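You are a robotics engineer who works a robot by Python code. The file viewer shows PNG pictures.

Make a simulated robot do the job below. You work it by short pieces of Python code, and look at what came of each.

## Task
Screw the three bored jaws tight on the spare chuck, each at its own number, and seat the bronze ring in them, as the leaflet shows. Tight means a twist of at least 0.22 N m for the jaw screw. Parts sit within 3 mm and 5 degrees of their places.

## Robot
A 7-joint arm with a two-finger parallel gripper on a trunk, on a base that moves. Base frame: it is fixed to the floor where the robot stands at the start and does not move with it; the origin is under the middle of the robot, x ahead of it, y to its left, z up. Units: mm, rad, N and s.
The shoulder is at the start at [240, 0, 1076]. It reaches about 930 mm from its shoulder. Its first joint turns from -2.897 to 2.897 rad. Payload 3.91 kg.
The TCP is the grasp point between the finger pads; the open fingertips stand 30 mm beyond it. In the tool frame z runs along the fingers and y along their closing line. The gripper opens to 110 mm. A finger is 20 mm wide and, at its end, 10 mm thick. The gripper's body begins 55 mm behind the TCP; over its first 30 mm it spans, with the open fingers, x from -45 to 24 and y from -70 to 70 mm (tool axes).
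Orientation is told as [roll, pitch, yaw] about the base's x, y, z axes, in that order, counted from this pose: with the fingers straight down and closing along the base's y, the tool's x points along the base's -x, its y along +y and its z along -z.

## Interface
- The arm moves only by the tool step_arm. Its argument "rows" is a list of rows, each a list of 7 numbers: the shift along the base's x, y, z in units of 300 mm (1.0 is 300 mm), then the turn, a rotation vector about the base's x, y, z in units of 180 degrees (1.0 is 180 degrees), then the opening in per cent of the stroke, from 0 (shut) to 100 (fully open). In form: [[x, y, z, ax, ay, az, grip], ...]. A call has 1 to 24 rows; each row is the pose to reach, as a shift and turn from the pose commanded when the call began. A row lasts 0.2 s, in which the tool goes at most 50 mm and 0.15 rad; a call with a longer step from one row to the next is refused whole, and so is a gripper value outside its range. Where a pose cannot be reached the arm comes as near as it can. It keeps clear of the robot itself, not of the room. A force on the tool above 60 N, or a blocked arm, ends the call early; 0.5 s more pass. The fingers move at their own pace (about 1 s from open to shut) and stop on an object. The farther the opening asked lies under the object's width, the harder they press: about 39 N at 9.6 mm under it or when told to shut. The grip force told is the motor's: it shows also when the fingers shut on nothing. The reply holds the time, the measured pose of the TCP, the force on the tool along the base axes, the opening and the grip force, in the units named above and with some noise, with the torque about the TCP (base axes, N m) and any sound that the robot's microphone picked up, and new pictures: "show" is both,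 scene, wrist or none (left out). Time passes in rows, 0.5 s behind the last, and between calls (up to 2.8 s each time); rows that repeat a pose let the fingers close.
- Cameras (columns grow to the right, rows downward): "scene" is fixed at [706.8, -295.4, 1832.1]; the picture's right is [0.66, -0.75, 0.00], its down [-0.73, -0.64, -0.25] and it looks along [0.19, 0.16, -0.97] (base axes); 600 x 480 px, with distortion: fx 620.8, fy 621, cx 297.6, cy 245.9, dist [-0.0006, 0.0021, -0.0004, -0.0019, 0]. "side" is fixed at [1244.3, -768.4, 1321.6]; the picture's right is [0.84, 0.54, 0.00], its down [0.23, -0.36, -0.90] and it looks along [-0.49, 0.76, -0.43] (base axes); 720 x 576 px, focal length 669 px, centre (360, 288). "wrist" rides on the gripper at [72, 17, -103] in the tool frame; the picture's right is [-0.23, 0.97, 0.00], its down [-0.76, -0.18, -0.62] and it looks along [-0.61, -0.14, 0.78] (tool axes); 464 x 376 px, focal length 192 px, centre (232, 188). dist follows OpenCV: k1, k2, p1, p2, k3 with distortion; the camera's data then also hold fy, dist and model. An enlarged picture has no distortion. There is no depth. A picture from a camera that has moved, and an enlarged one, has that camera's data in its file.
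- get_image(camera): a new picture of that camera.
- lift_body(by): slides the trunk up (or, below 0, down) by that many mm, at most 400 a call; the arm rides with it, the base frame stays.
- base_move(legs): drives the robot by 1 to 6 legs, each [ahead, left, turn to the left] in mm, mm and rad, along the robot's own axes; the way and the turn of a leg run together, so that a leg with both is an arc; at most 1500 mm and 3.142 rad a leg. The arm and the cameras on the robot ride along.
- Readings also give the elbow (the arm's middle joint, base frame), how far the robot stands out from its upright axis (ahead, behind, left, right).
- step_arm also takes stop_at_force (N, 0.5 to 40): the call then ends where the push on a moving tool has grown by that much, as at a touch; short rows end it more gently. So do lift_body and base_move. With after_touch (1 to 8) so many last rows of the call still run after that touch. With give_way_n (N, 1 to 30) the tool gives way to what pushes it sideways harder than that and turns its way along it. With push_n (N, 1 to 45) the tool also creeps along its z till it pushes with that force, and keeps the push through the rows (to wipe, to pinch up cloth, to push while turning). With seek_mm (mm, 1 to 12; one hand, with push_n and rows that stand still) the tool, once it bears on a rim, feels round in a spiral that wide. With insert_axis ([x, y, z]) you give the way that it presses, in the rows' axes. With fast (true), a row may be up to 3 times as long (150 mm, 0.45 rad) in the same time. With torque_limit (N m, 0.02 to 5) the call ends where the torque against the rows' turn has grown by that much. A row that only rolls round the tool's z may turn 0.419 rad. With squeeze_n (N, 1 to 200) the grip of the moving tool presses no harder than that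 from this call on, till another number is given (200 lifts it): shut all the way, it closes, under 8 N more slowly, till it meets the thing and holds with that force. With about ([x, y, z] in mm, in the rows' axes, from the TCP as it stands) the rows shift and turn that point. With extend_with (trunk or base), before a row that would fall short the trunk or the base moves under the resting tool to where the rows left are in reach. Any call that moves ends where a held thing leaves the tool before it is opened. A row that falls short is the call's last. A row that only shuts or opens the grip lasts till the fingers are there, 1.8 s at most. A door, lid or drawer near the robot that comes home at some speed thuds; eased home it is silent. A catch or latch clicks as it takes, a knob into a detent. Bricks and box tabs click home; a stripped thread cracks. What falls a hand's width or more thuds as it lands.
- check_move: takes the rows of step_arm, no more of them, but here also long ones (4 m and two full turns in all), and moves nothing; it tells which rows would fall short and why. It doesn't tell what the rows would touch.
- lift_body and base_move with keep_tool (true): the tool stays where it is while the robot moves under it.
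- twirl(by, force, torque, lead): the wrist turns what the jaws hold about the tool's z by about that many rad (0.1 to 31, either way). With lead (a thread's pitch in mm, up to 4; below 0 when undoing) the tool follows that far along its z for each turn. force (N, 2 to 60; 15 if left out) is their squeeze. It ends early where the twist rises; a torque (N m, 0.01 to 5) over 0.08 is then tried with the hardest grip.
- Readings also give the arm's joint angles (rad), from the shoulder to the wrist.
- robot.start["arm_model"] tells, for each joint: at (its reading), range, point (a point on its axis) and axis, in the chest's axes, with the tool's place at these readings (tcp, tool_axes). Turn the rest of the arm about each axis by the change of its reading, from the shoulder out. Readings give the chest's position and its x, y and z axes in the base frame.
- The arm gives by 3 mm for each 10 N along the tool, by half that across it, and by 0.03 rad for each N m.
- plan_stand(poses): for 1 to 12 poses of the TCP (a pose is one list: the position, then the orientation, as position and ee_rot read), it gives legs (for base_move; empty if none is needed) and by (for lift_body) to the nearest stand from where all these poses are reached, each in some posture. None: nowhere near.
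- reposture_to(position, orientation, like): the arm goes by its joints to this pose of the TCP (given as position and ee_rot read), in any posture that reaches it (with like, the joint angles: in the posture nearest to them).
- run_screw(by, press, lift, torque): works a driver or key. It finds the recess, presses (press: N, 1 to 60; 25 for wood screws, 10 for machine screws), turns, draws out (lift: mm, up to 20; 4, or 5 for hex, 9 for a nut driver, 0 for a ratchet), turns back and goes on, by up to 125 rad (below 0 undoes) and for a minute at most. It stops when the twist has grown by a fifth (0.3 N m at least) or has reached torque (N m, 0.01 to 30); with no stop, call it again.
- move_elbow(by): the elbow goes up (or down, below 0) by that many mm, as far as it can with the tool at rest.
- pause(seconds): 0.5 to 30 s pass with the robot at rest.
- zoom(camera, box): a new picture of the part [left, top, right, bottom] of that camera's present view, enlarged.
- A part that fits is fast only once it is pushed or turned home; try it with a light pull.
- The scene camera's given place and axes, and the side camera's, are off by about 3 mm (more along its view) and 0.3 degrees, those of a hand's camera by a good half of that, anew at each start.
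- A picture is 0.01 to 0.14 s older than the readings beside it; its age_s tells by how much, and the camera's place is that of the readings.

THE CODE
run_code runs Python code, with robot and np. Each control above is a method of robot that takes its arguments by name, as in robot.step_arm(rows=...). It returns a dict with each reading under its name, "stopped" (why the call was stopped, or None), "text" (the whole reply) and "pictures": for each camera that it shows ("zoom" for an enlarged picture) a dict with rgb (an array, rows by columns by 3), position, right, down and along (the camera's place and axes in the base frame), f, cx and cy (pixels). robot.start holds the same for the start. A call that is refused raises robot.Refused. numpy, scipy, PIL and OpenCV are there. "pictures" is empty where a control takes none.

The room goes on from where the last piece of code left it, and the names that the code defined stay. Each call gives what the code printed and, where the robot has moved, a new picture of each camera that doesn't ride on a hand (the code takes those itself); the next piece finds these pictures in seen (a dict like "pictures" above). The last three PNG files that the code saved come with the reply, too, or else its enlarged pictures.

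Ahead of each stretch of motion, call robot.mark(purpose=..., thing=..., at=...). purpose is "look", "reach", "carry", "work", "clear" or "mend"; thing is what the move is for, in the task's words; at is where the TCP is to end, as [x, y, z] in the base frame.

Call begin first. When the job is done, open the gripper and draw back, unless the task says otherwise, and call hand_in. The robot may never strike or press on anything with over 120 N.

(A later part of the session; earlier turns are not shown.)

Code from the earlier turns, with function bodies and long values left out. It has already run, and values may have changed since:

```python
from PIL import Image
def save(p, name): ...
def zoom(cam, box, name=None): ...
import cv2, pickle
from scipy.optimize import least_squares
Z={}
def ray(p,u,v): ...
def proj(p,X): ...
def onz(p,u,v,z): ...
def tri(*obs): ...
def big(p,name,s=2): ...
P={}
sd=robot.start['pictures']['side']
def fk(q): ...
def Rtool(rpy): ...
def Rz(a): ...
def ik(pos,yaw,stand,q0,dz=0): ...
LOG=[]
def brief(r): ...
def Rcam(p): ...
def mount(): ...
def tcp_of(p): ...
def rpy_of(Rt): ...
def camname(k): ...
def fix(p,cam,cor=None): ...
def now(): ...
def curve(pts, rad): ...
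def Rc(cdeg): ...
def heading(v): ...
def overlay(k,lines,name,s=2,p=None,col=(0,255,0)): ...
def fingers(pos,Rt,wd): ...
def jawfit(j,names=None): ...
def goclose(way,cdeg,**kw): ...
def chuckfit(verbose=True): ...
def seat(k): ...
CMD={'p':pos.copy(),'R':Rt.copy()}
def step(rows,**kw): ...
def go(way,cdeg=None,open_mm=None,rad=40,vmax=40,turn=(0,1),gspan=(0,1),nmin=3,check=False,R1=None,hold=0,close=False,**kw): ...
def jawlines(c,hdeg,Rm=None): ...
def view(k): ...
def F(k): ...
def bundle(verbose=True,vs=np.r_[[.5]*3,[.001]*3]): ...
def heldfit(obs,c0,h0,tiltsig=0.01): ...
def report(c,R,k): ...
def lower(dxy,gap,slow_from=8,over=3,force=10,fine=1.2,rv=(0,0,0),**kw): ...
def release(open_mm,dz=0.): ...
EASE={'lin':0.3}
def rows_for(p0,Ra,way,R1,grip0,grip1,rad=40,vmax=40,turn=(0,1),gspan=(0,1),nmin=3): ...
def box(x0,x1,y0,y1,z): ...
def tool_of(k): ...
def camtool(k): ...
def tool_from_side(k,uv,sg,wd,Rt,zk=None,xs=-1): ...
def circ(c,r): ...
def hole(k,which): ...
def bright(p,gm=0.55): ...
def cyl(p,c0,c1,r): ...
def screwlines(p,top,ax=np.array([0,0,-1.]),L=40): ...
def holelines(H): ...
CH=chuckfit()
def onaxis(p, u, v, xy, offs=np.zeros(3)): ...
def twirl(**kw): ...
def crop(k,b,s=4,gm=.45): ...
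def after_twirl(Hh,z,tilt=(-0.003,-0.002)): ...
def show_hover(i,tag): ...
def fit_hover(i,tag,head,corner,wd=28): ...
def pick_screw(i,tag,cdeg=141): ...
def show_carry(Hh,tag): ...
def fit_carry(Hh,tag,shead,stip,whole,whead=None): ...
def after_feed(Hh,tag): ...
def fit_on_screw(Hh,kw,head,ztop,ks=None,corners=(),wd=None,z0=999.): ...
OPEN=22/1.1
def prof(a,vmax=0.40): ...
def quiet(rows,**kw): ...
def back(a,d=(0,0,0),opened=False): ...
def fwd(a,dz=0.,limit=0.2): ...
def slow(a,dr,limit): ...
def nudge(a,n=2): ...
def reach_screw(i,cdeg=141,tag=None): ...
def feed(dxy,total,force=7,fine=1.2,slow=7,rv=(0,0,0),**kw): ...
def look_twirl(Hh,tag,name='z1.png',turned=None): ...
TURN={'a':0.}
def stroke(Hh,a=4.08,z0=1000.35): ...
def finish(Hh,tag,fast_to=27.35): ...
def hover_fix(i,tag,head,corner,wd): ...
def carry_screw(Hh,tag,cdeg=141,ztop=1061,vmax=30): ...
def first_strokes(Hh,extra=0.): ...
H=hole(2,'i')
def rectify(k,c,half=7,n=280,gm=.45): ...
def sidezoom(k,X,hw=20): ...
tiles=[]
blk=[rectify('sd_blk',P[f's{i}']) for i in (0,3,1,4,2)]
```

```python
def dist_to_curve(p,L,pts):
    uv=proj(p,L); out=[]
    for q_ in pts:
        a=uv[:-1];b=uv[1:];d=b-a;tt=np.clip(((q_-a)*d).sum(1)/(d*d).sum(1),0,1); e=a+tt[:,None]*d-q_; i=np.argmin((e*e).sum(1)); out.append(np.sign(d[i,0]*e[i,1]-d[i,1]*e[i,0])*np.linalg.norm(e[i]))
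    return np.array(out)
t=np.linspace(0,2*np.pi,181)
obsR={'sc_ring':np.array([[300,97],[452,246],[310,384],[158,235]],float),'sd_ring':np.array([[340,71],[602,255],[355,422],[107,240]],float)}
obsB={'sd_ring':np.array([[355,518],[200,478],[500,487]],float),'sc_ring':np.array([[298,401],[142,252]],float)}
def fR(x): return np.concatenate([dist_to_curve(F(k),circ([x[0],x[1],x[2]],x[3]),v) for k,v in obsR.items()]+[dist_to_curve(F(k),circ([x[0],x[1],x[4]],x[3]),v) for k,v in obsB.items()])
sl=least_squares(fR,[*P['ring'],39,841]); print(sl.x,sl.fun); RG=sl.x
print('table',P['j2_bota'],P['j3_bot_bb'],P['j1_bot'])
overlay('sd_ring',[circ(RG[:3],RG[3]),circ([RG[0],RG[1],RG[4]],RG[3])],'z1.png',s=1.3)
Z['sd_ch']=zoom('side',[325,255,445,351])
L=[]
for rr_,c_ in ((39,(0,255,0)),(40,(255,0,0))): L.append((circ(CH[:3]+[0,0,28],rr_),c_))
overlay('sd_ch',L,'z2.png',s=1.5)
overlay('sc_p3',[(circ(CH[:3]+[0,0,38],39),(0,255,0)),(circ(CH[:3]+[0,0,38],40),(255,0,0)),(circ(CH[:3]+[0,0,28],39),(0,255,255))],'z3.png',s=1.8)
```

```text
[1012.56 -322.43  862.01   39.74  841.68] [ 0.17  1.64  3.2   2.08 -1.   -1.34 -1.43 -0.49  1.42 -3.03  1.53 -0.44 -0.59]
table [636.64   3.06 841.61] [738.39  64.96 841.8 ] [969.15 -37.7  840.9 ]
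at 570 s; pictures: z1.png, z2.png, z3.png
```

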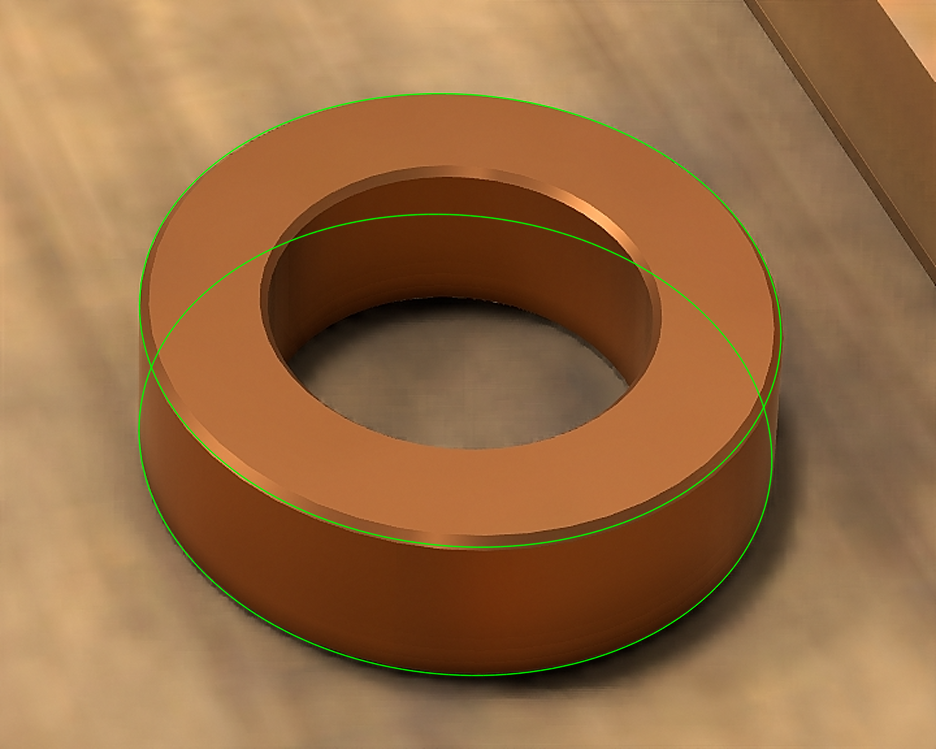

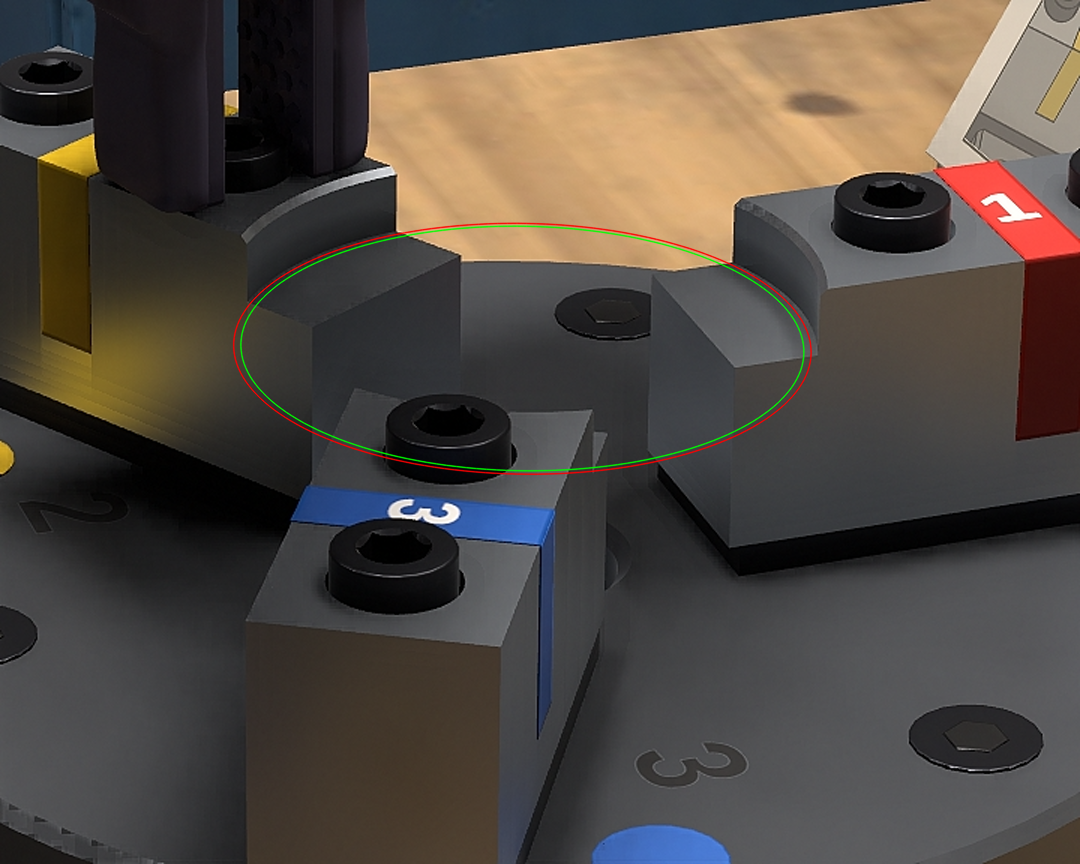

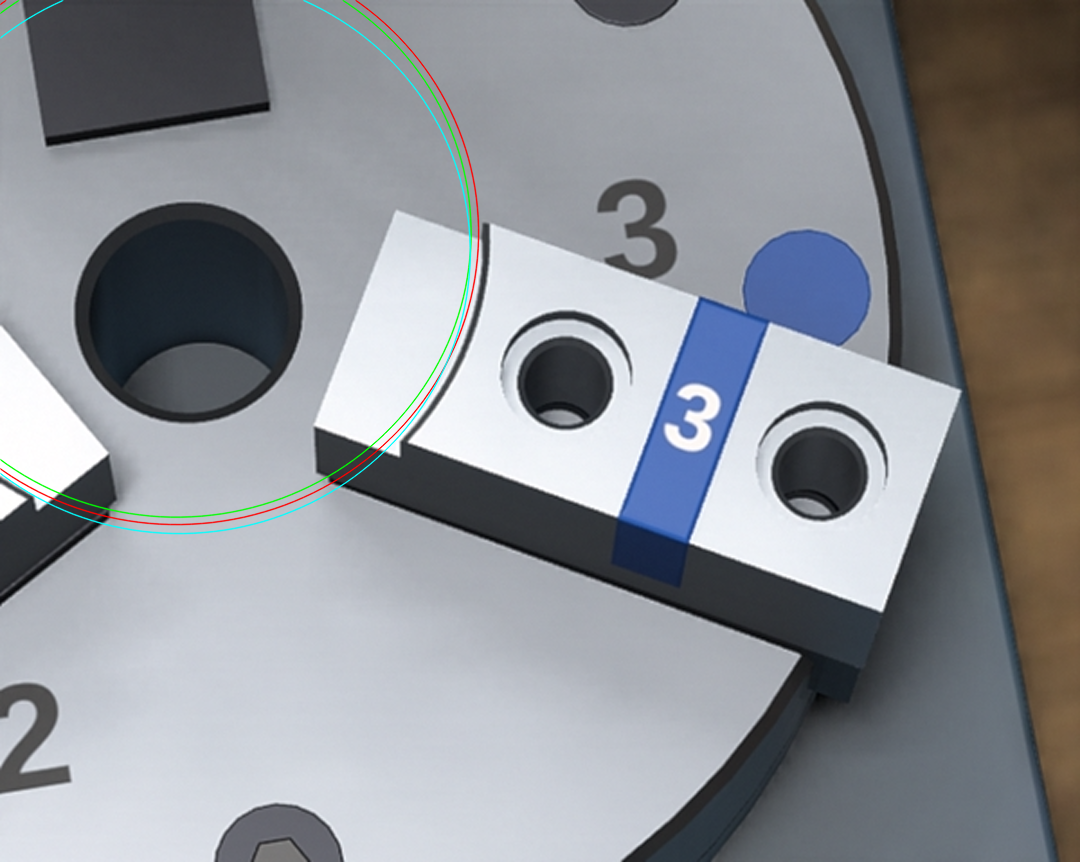

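```python
p=CMD['p'].copy()
robot.mark(purpose='clear',thing='jaw screw',at=[float(p[0]),float(p[1]),1015])
quiet([[0,0,0,0,0,0,OPEN]])
robot.mark(purpose='reach',thing='bronze ring',at=[float(RG[0]),float(RG[1]),882.7])
EASE['lin']=0.1; u=(RG[:3]-p)[:2]; u/=np.linalg.norm(u)
CR=np.degrees(CH[3])+60
rr=go([[p[0],p[1],1012],[p[0]+18*u[0],p[1]+18*u[1],1022],[RG[0],RG[1],1012],[RG[0],RG[1],906]],CR,96,rad=[6,18,65],vmax=34,turn=(.08,.8),gspan=(.12,.6),hold=2)
Z['w29_a']=zoom('wrist',[120,60,350,246]); ct=camtool('w29_a'); loc=CMD['R'].T@(RG[:3]-CMD['p'])
overlay('w29_a',[circ(loc,39.9),circ(loc+[0,0,20],39.9),circ(loc,24)],'z1.png',p=ct)
Z['sd_r29']=zoom('side',[340,430,480,542]); overlay('sd_r29',fingers(CMD['p'],CMD['R'],96),'z2.png',s=1.5)
Z['sc_all']=zoom('scene',[205,160,360,284],'z3.png')
```

```text
t 570.4 [807.0, -111.0, 997.6] [0.0, -0.001, -0.422] F [0.9, 0.5, 0.6] T [0.04, -0.02, -0.02] w 22.6 q7 -0.794  ['mean force: [0.09, -0.25, -0.31]']
t 574.5 pos [1014.6, -322.2, 904.1] rot [-0.002, 0.0, -1.202] F [-0.1, -0.2, -0.4] T [0.0, 0.0, 0.0] w 96.3 gf 0.2 stopped None
   q [0.763, 1.702, -1.559, 1.937, -1.442, 1.536, -0.777] elbow [841.5, -637.4, 1116.2] chest [460.6, -414.8, 1070.3]
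    ['mean force: [0.11, 0.28, -0.06]', "joints allow a turn about the tool's z of: [3.84, -2.094]"]
   tcp [1013.57 -321.31  904.11] rpy [ -0.11   0.18 -68.9 ]  err [ 1.01  1.12 -1.89] [0.13 0.16 0.41]
at 575 s; pictures: scene, side, z1.png, z2.png, z3.png
```

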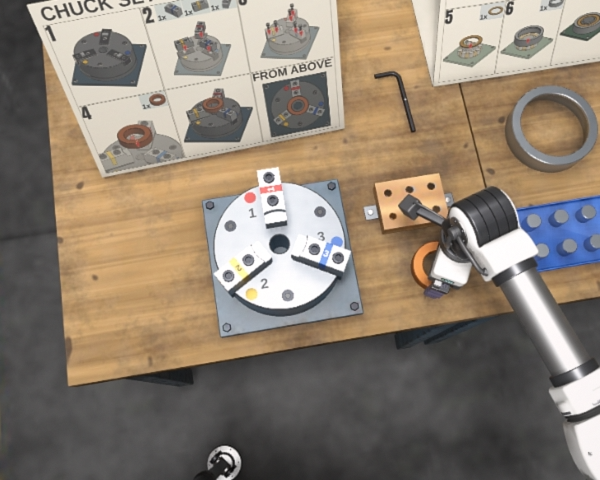

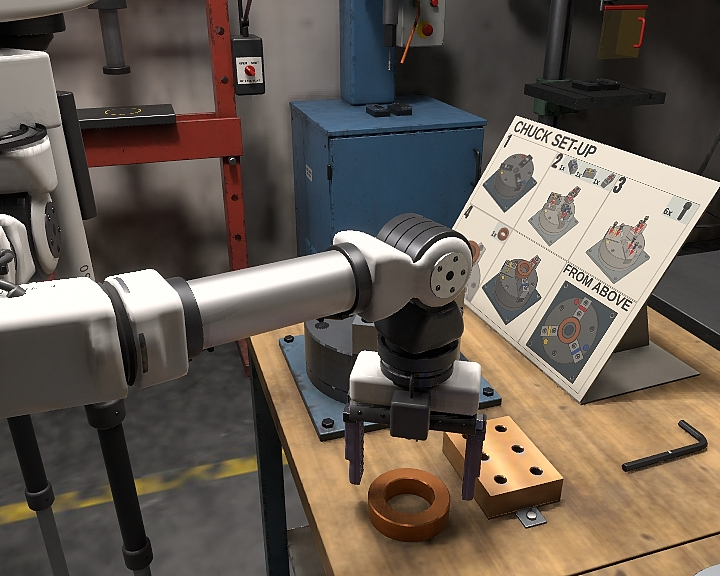

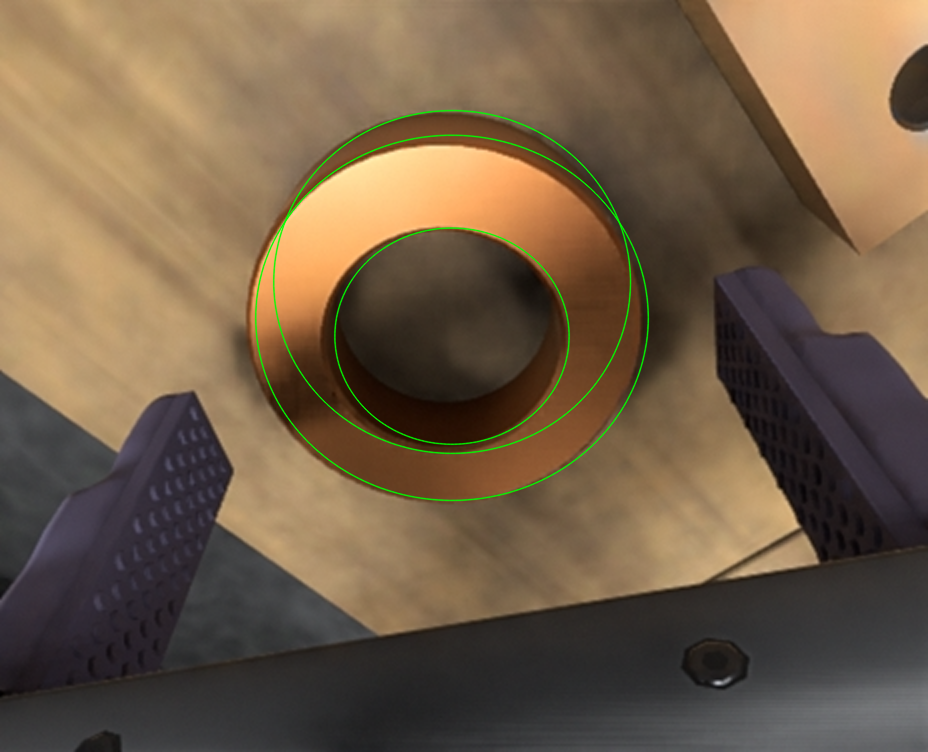

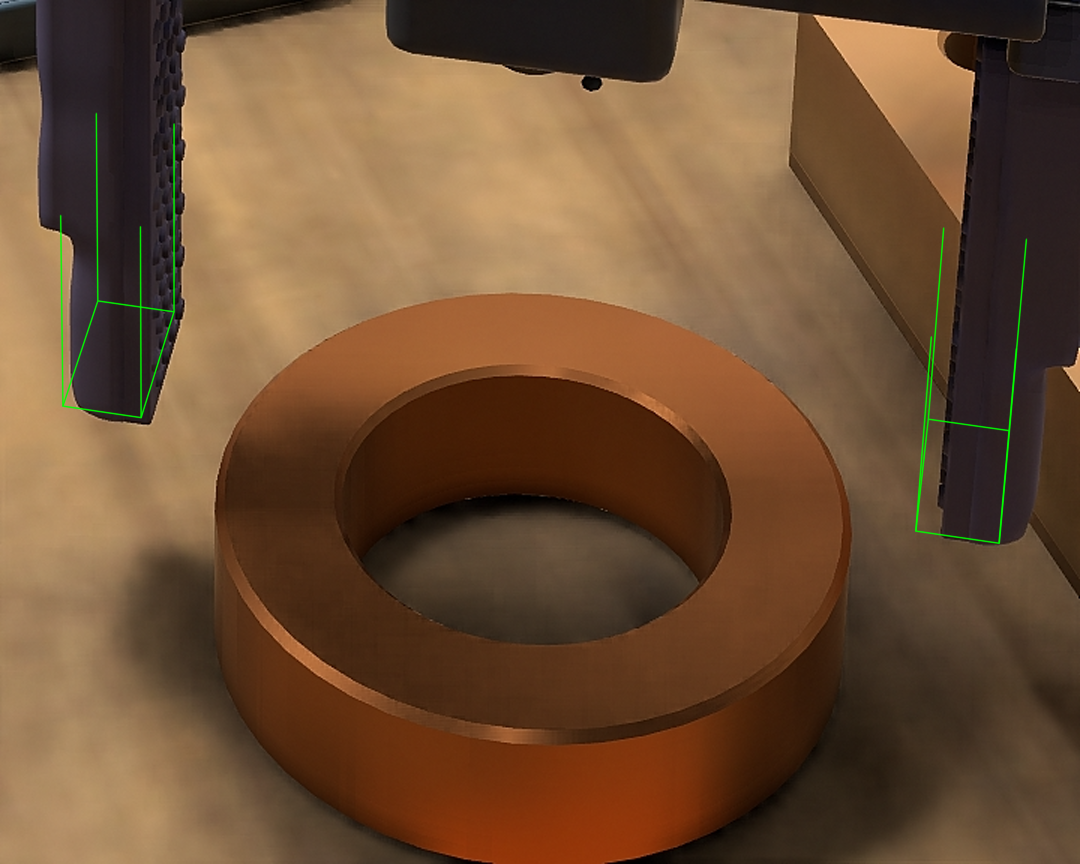

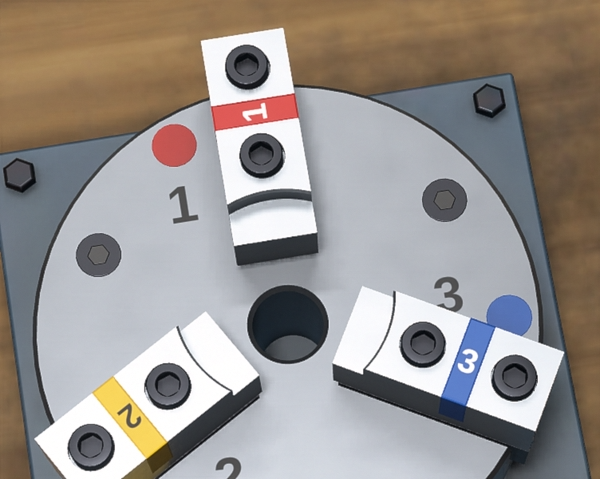

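```python
_,Rt=now(); Fs=F('sd_r29'); ct=camtool('w29_a')
ptsW=np.array([[247,318],[643,322],[445,501]],float)/2
def fH(x):
    return np.r_[(proj(Fs,x+Rt@[-10,-48.7,29.7])-np.array([149,423])/1.5)/2,(proj(Fs,x+Rt@[-10,48.7,29.7])-np.array([942,538])/1.5)/2,dist_to_curve(ct,circ(Rt.T@(RG[:3]-x),39.9),ptsW)*1.5]
sl=least_squares(fH,CMD['p']); print(sl.x-CMD['p'],sl.fun)
CMD['p']=CMD['p']+np.array([.8,.8,1])*(sl.x-CMD['p'])
EASE['lin']=0.2
rr=go([[RG[0],RG[1],899],[RG[0],RG[1],882.8]],CR,rad=4,vmax=8,hold=1,close=True)
Z['sd_g30']=zoom('side',[340,440,480,552]); Z['w30_a']=zoom('wrist',[120,60,350,246])
assert 76<rr['gripper_width']<81
robot.mark(purpose='carry',thing='bronze ring',at=[float(CH[0]),float(CH[1]),1000.3])
EASE['lin']=0.0
rr=go([CMD['p']+[0,0,12]],vmax=4,hold=2)
Z['sd_g31']=zoom('side',[340,440,480,552]); Z['w31_a']=zoom('wrist',[120,60,350,246])
Image.fromarray(np.hstack([Z['sd_g30']['rgb'],Z['sd_g31']['rgb']])).save('z1.png'); Image.fromarray(np.hstack([Z['w30_a']['rgb'],Z['w31_a']['rgb']])).save('z2.png')
```

```text
[ 1.76  0.1  -0.54] [-0.46  0.38 -2.17 -0.4  -0.02  1.83 -0.5 ]
t 576.8 pos [1011.4, -322.6, 883.2] rot [0.0, 0.0, -1.202] F [0.6, 0.8, 0.5] T [-0.11, 0.09, 0.03] w 79.3 gf 38.9 stopped None
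   q [0.766, 1.676, -1.597, 1.953, -1.482, 1.506, -0.766] elbow [840.8, -640.6, 1107.1] chest [460.6, -414.7, 1070.3]
    ['mean force: [-0.06, -0.17, 0.29]', "joints allow a turn about the tool's z of: [3.84, -2.094]"]
   tcp [1012.63 -322.35  881.28] rpy [ -0.     0.09 -68.72]  err [ 0.07  0.08 -1.52] [0.09 0.03 0.59]
t 578.3 pos [1012.1, -321.8, 894.1] rot [-0.002, 0.0, -1.202] F [-0.5, 0.3, -6.9] T [-0.02, 0.02, -0.01] w 79.3 gf 39.6 stopped None
   q [0.768, 1.691, -1.576, 1.951, -1.459, 1.52, -0.77] elbow [840.8, -638.1, 1112.0] chest [460.9, -414.7, 1070.2]
    ['mean force: [0.04, -0.16, -6.36]', "joints allow a turn about the tool's z of: [3.84, -2.094]"]
   tcp [1010.9  -323.36  894.12] rpy [ -0.16   0.1  -68.84]  err [-1.66 -0.94 -0.68] [0.04 0.18 0.46]
at 578 s; pictures: scene, side, z1.png, z2.png
```

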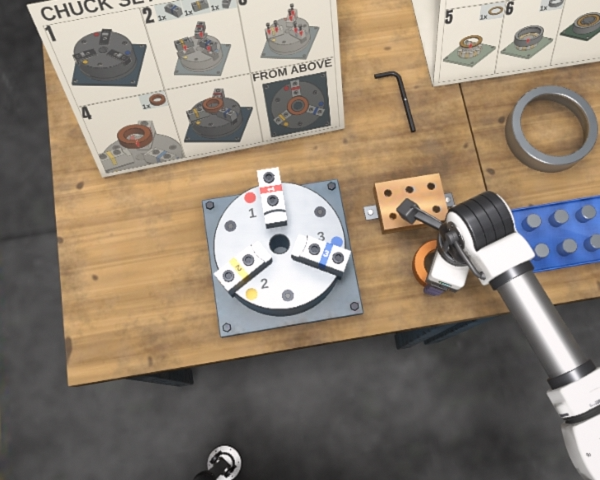

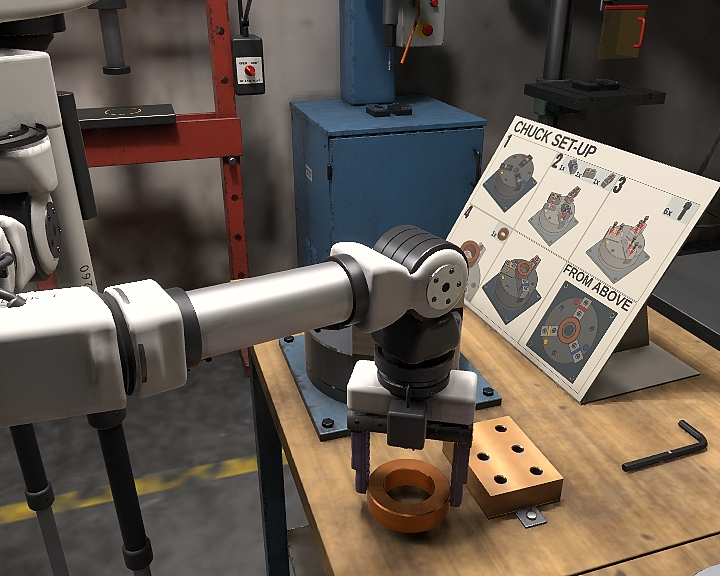

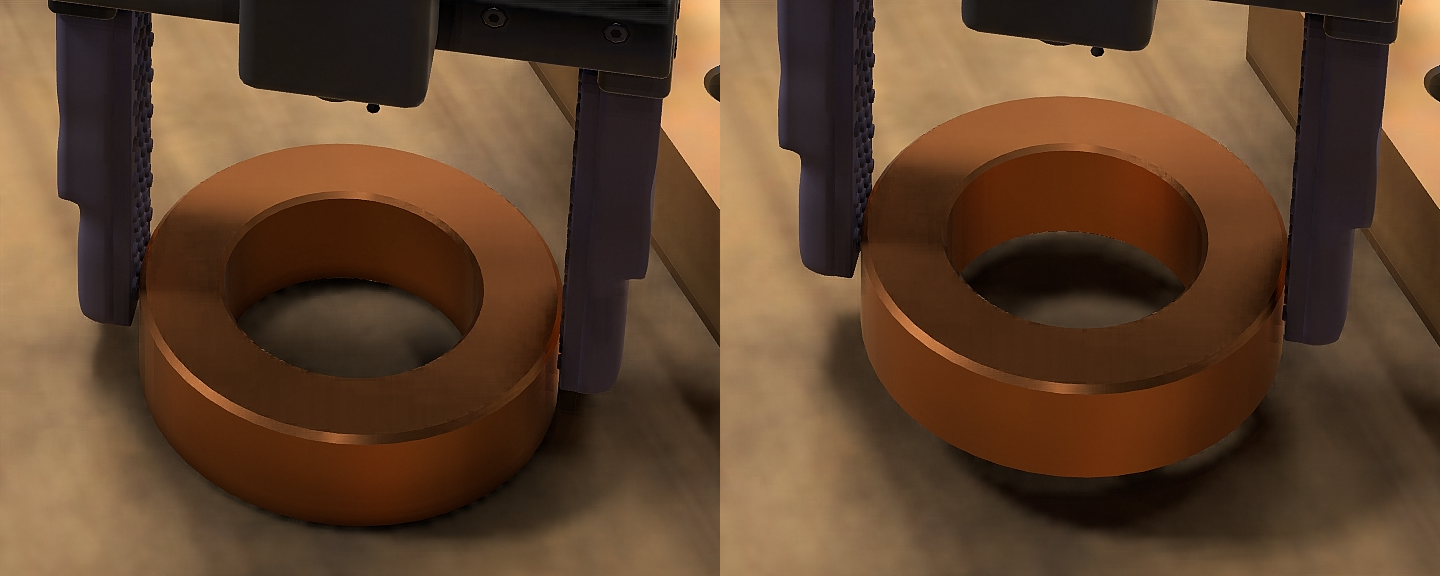

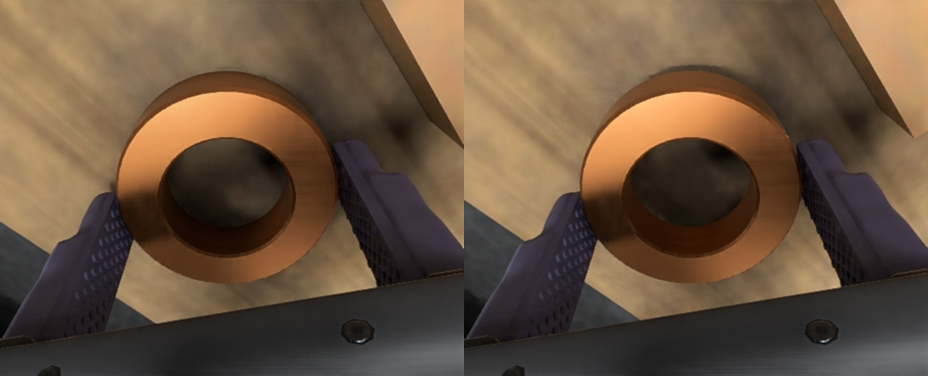

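```python
p=CMD['p'].copy(); EASE['lin']=0.0
rows=rows_for(p,CMD['R'],[[p[0],p[1],1031],[CH[0],CH[1],1031],[CH[0],CH[1],1016]],Rc(CR),0.,0.,rad=[80,13],vmax=26)
print(len(rows)); rows=rows[:24]; rows+=[rows[-1][:]]*min(2,24-len(rows))
rr=step(rows)
Z['w32_a']=zoom('wrist',[100,30,370,249]); Z['sd_h32']=zoom('side',[325,240,445,336])
_,Rt=now(); ct=camtool('w32_a')
def boreL(tf): 
    L=[]
    for k in range(3):
        a=CH[3]+k*2*np.pi/3+np.linspace(-.39,.39,15)
        L.append((tf(np.c_[CH[0]+41.5*np.cos(a),CH[1]+41.5*np.sin(a),CH[2]+38+0*a]),(255,0,0)))
        s,hs=seat(k+1); L+= [(tf(l),(0,255,255)) for l in jawlines(s+[0,0,38],hs)[:2]]
    return L
top=np.array([0,0,19.8])
overlay('w32_a',[circ(top+[0,0,1],40),circ(top+[0,0,21],40),circ(top,25)]+boreL(lambda X:(X-CMD['p'])@Rt),'z1.png',p=ct)
tw=CMD['p']+Rt@top
overlay('sd_h32',[circ(tw-[0,0,1],40),circ(tw-[0,0,21],40)]+boreL(lambda X:X),'z2.png',s=1.5)
```

```text
23
t 583.3 pos [859.0, -118.7, 1013.9] rot [-0.002, 0.0, -1.202] F [0.3, 0.3, -5.7] T [-0.01, 0.02, 0.01] w 79.3 gf 39.2 stopped None
   q [0.281, 1.899, -1.367, 2.007, -1.187, 1.607, -0.182] elbow [896.0, -478.5, 1191.9] chest [460.8, -414.5, 1070.3]
    ["joints allow a turn about the tool's z of: [3.316, -2.793]"]
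   tcp [ 859.06 -118.94 1014.89] rpy [ -0.11   0.03 -68.82]  err [-1.86  1.83 -1.11] [-0.01  0.11  0.49]
at 583 s; pictures: scene, side, z1.png, z2.png
```

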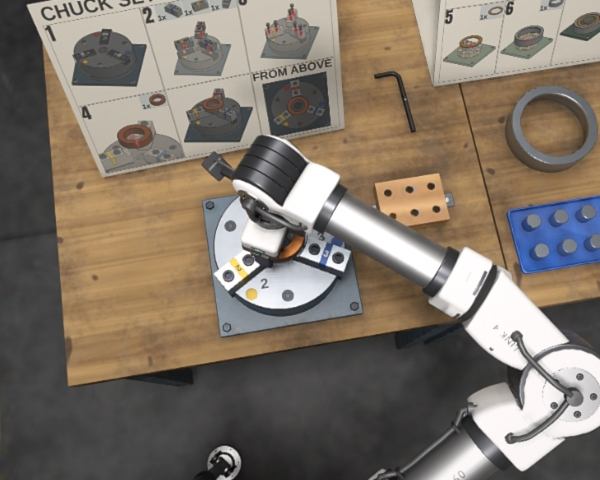

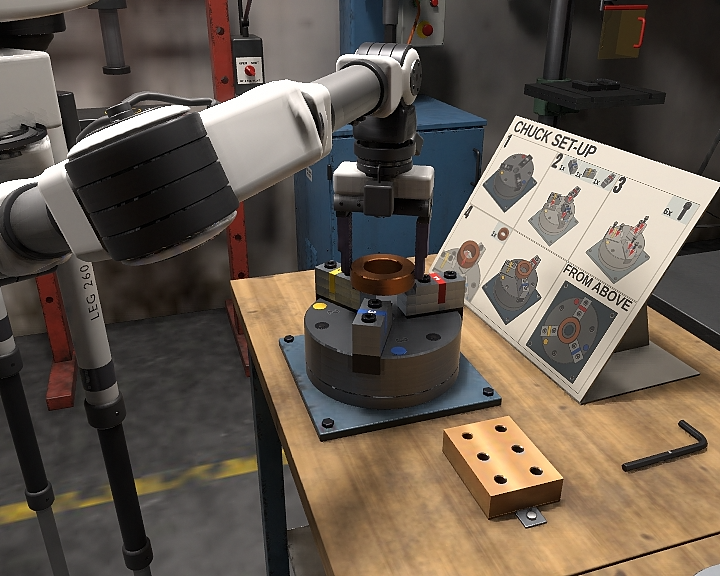

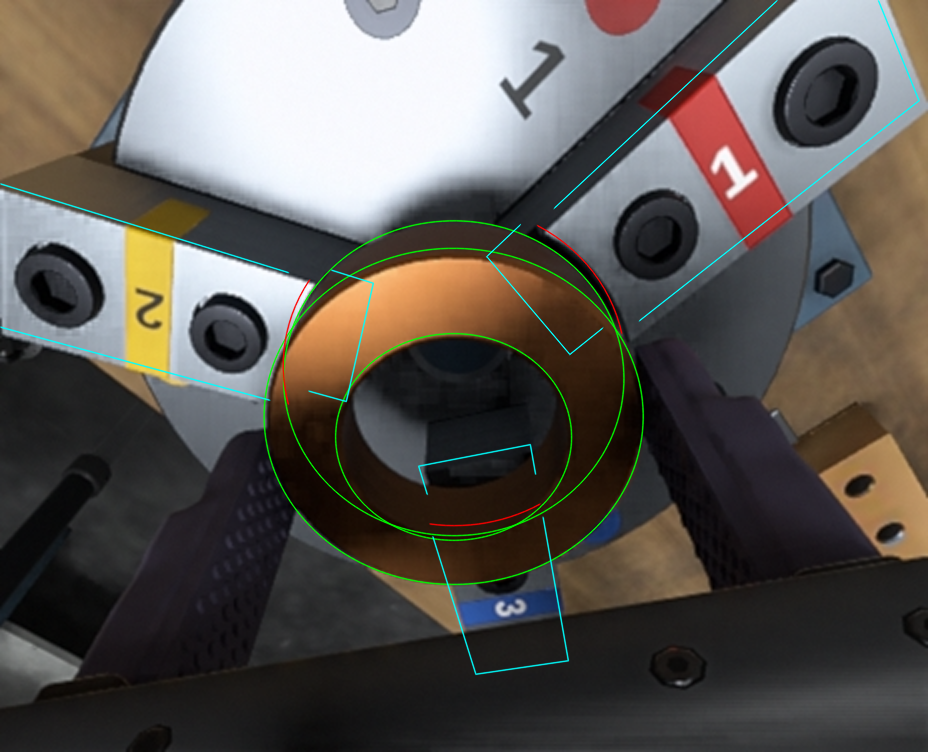

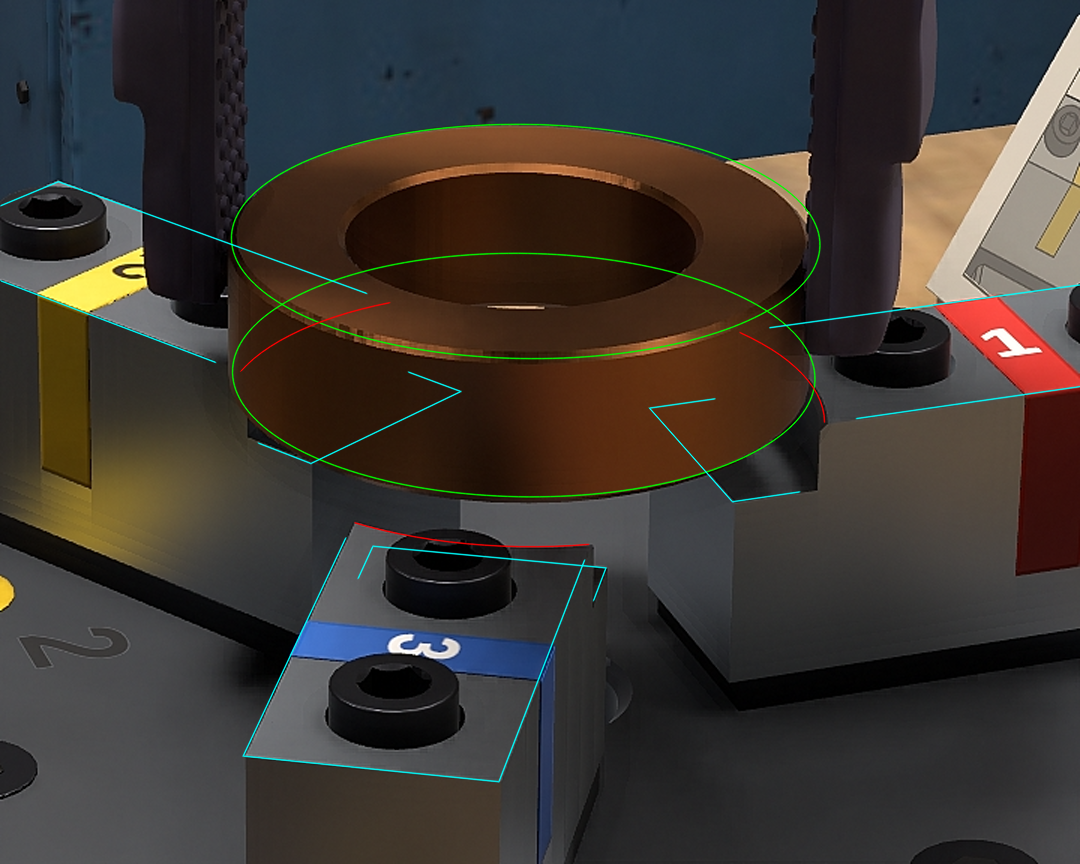

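```python
_,Rt=now(); ct=camtool('w32_a'); Fs=F('sd_h32')
heads=[(hole(2,'o'),(56,286)),(hole(2,'i'),(227,336)),(hole(1,'i'),(659,235)),(hole(1,'o'),(830,91))]
def fH(x):
    p=x[:3]; loc=np.array([x[3],x[4],x[5]]); tw=p+Rt@loc
    r_=[proj(ct,Rt.T@(h+[0,0,4.9]-p))-np.array(uv)/2 for h,uv in heads]
    r_.append(dist_to_curve(ct,circ(loc+[0,0,1],40),np.array([[263,415],[642,415],[455,585]])/2)*1.5)
    r_.append(dist_to_curve(Fs,circ(tw-[0,0,21],40),np.array([[229,370],[528,502]])/1.5))
    r_.append(dist_to_curve(Fs,circ(tw,25),np.array([[337,232],[705,238],[520,162],[520,310]])/1.5))
    r_.append((loc-[0,0,19.8])/[1,.3,.7])
    return np.concatenate(r_)
sl=least_squares(fH,np.r_[CMD['p'],0,0,19.8]); x=sl.x; print(x[:3]-CMD['p'],x[3:],sl.fun)
tw=x[:3]+Rt@x[3:]; offR=tw-[0,0,22]-(CH[:3]+[0,0,28]); print('ring bottom rel seat',offR)
overlay('w32_a',[circ(x[3:]+[0,0,1],40)]+boreL(lambda X:(X-x[:3])@Rt),'z1.png',p=ct)
```

```text
[-1.07  0.2  -0.83] [ 0.07  0.08 19.98] [-1.36  0.67 -1.29  0.09 -0.89  0.51 -0.2   0.13  1.18 -1.02  0.97  0.69 -0.57  0.29 -0.86 -0.76 -0.62  0.07  0.27  0.26]
ring bottom rel seat [-1.06  0.29 14.55]
at 583 s; pictures: z1.png
```

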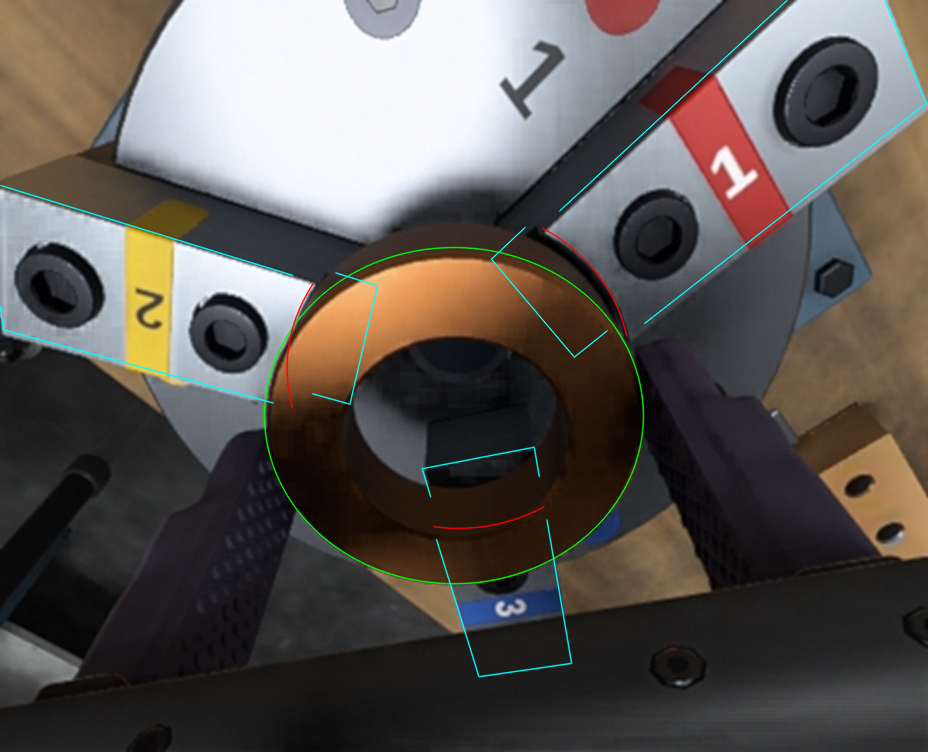

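```python
CMD['p']=x[:3].copy()
zs=[1.0,2.2]+list(np.linspace(2.2,offR[2]+4.5,13)[1:]); zs+=[zs[-1]]*2
rows=[[-0.9*offR[0]*min(1,(i+1)/2)/300,-0.9*offR[1]*min(1,(i+1)/2)/300,-z/300,0,0,0,0.] for i,z in enumerate(zs)]
rr=step(rows,stop_at_force=20)
Z['sd_p33']=zoom('side',[325,240,445,336]); tw=CH[:3]+[0,0,50]
overlay('sd_p33',[circ(tw-[0,0,1],40),circ(tw-[0,0,21],40)],'z2.png',s=1.5)
Z['w33_a']=zoom('wrist',[100,30,370,249]); big(Z['w33_a'],'z1.png')
```

```text
t 586.6 pos [860.8, -119.9, 999.7] rot [0.0, 0.002, -1.202] F [0.0, 2.8, 4.2] T [-0.04, 0.08, 0.06] w 79.3 gf 38.9 stopped None
   q [0.284, 1.88, -1.393, 2.023, -1.215, 1.587, -0.18] elbow [897.0, -481.5, 1185.5] chest [460.4, -414.6, 1070.4]
    ['mean force: [0.91, 3.95, 3.91]', "joints allow a turn about the tool's z of: [3.316, -2.793]"]
   tcp [ 861.17 -121.68 1001.28] rpy [ -0.07   0.11 -68.82]  err [ 0.36 -0.84  5.16] [0.08 0.11 0.48]
at 587 s; pictures: scene, side, z2.png, z1.png
```

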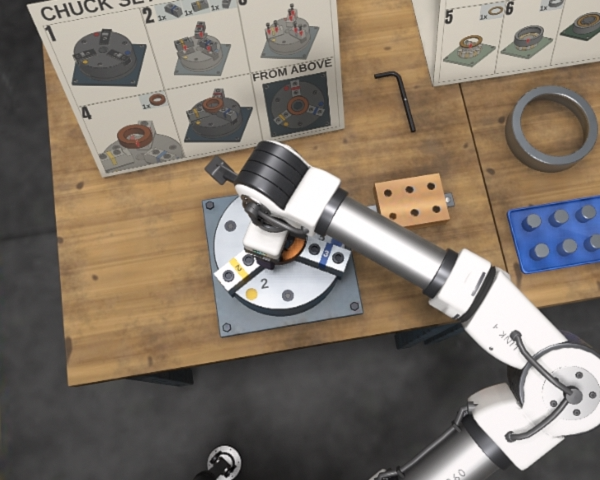

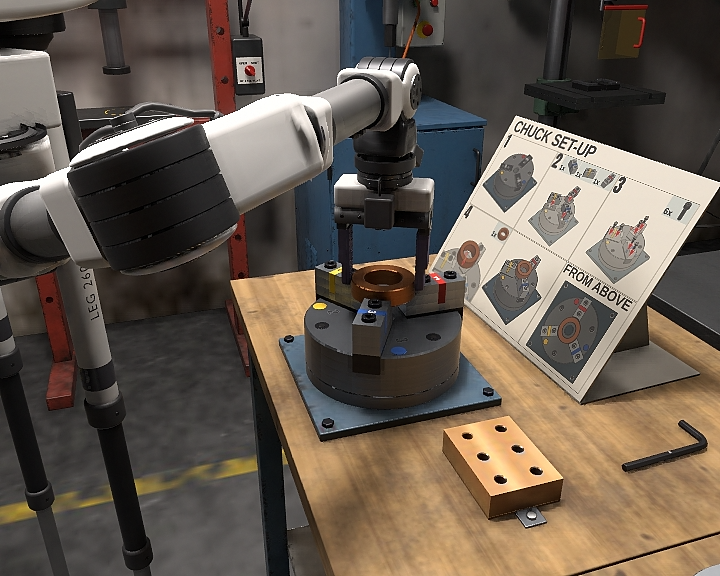

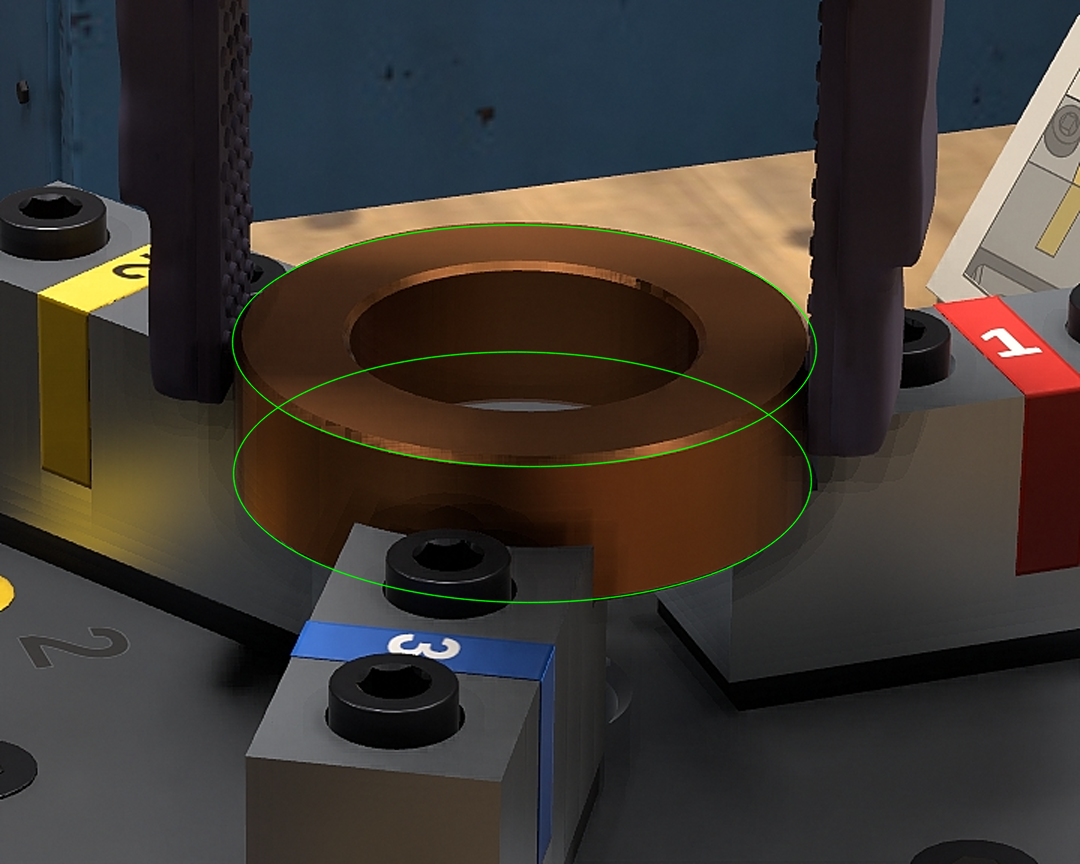

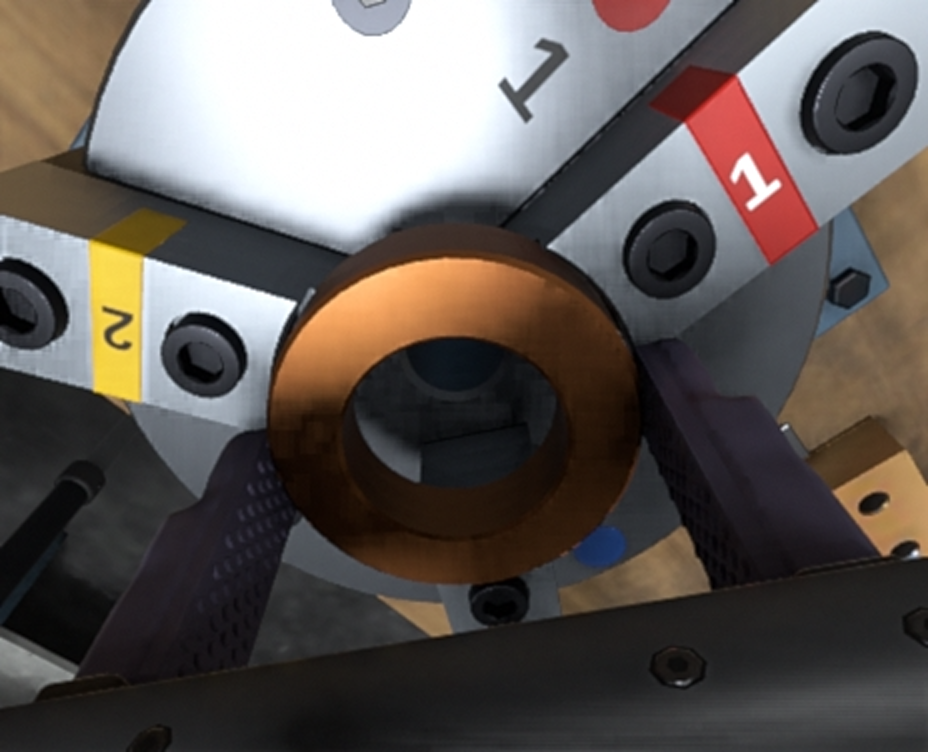

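```python
p=CMD['p'].copy()
robot.mark(purpose='clear',thing='bronze ring',at=[835,-150,1115])
rr=quiet([[0,0,2.2/300,0,0,0,0.],[0,0,2.2/300,0,0,0,96/1.1]])
p=CMD['p'].copy(); EASE['lin']=0.0
rr=go([[p[0],p[1],1060],[835,-150,1115]],None,110,rad=30,vmax=26,gspan=(.25,.8),hold=1)
Z['sd_end']=zoom('side',[305,240,475,376]); tw=CH[:3]+[0,0,50]
L=[circ(tw-[0,0,1],40)]
for k in (1,2,3):
    s,hs=seat(k); L+=[(l,(0,255,255)) for l in jawlines(s+[0,0,38],hs)[:1]]+[(circ(hole(k,w_)+[0,0,4.9],8),(255,255,0)) for w_ in 'io']
overlay('sd_end',L,'z1.png',s=1.5)
Z['sc_end']=zoom('scene',[200,160,370,296],'z2.png')
big(rr['pictures']['wrist'],'z3.png')
print([ (x['clock'],l) for x in LOG for l in x['text'].split('\n') if any(s_ in l.lower() for s_ in ('sound','thud','crack','click','heard'))])
```

```text
t 587.7 [861.2, -122.0, 998.0] [0.0, 0.002, -1.202] F [0.0, 1.0, -0.4] T [0.0, 0.0, -0.02] w 96.3 q7 -0.18  []
t 589.6 pos [835.8, -150.4, 1114.0] rot [0.002, 0.004, -1.199] F [-0.3, -0.6, 0.5] T [-0.01, -0.02, 0.06] w 107.2 gf 0.1 stopped None
   q [0.361, 2.007, -1.143, 1.97, -0.995, 1.749, -0.19] elbow [868.1, -498.9, 1234.8] chest [460.5, -414.7, 1070.4]
    ["joints allow a turn about the tool's z of: [3.142, -2.967]"]
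   tcp [ 835.71 -149.48 1115.48] rpy [  0.06   0.24 -68.81]  err [0.71 0.52 0.48] [0.24 0.03 0.49]
[]
at 590 s; pictures: scene, side, z1.png, z2.png, z3.png
```

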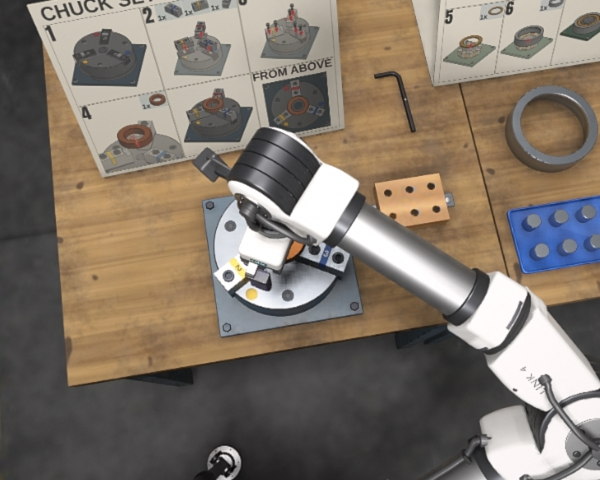

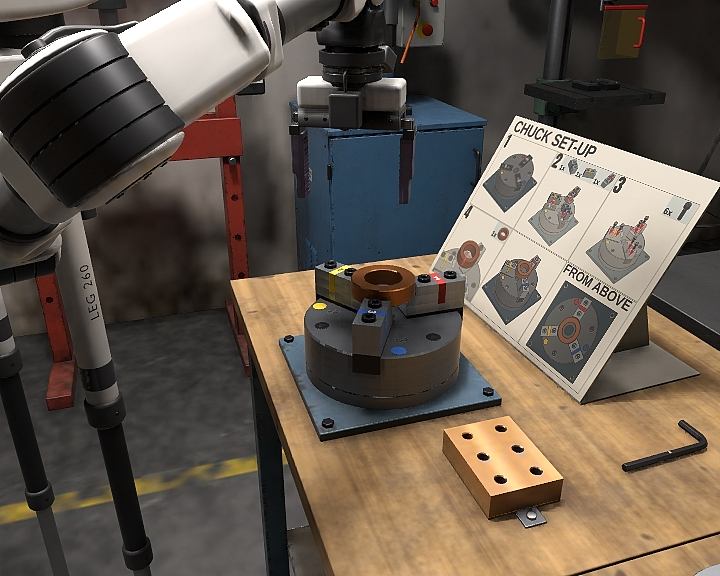

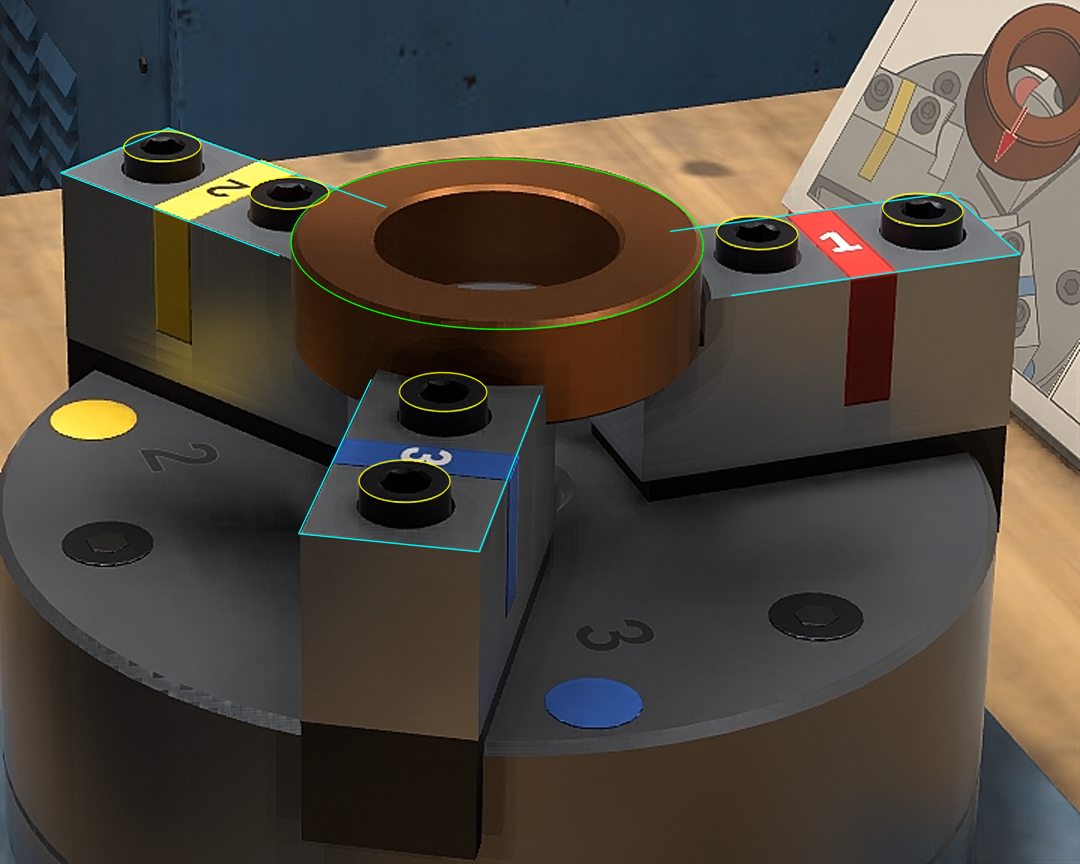

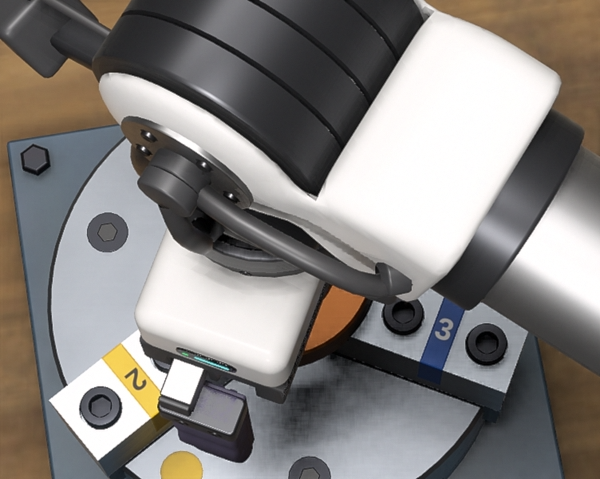

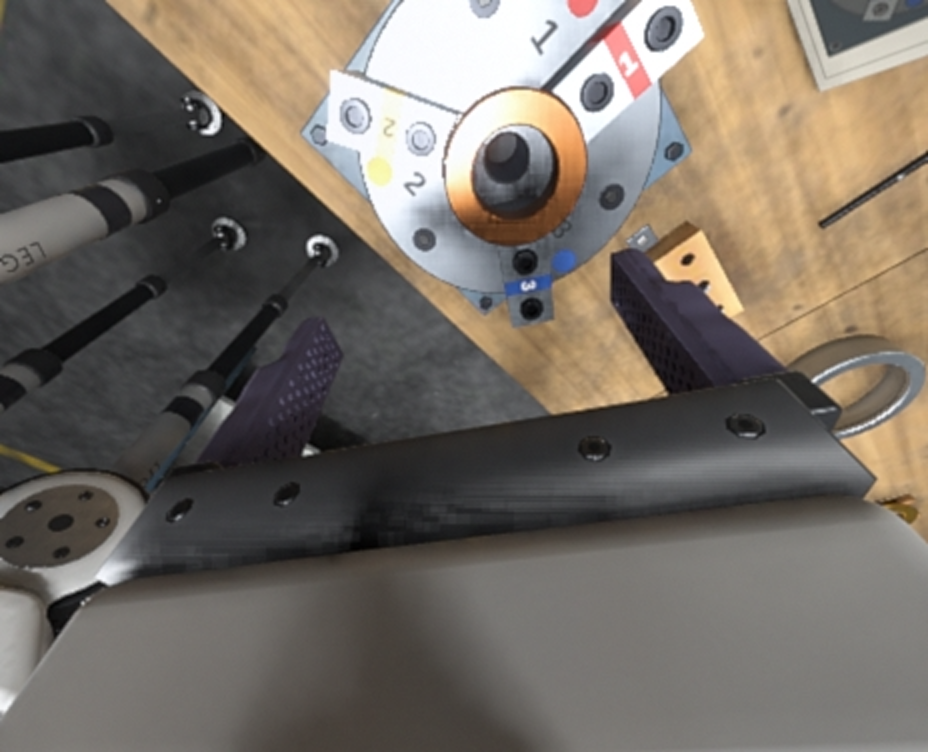

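Request:
hand_in()

```text
Handed in.
```

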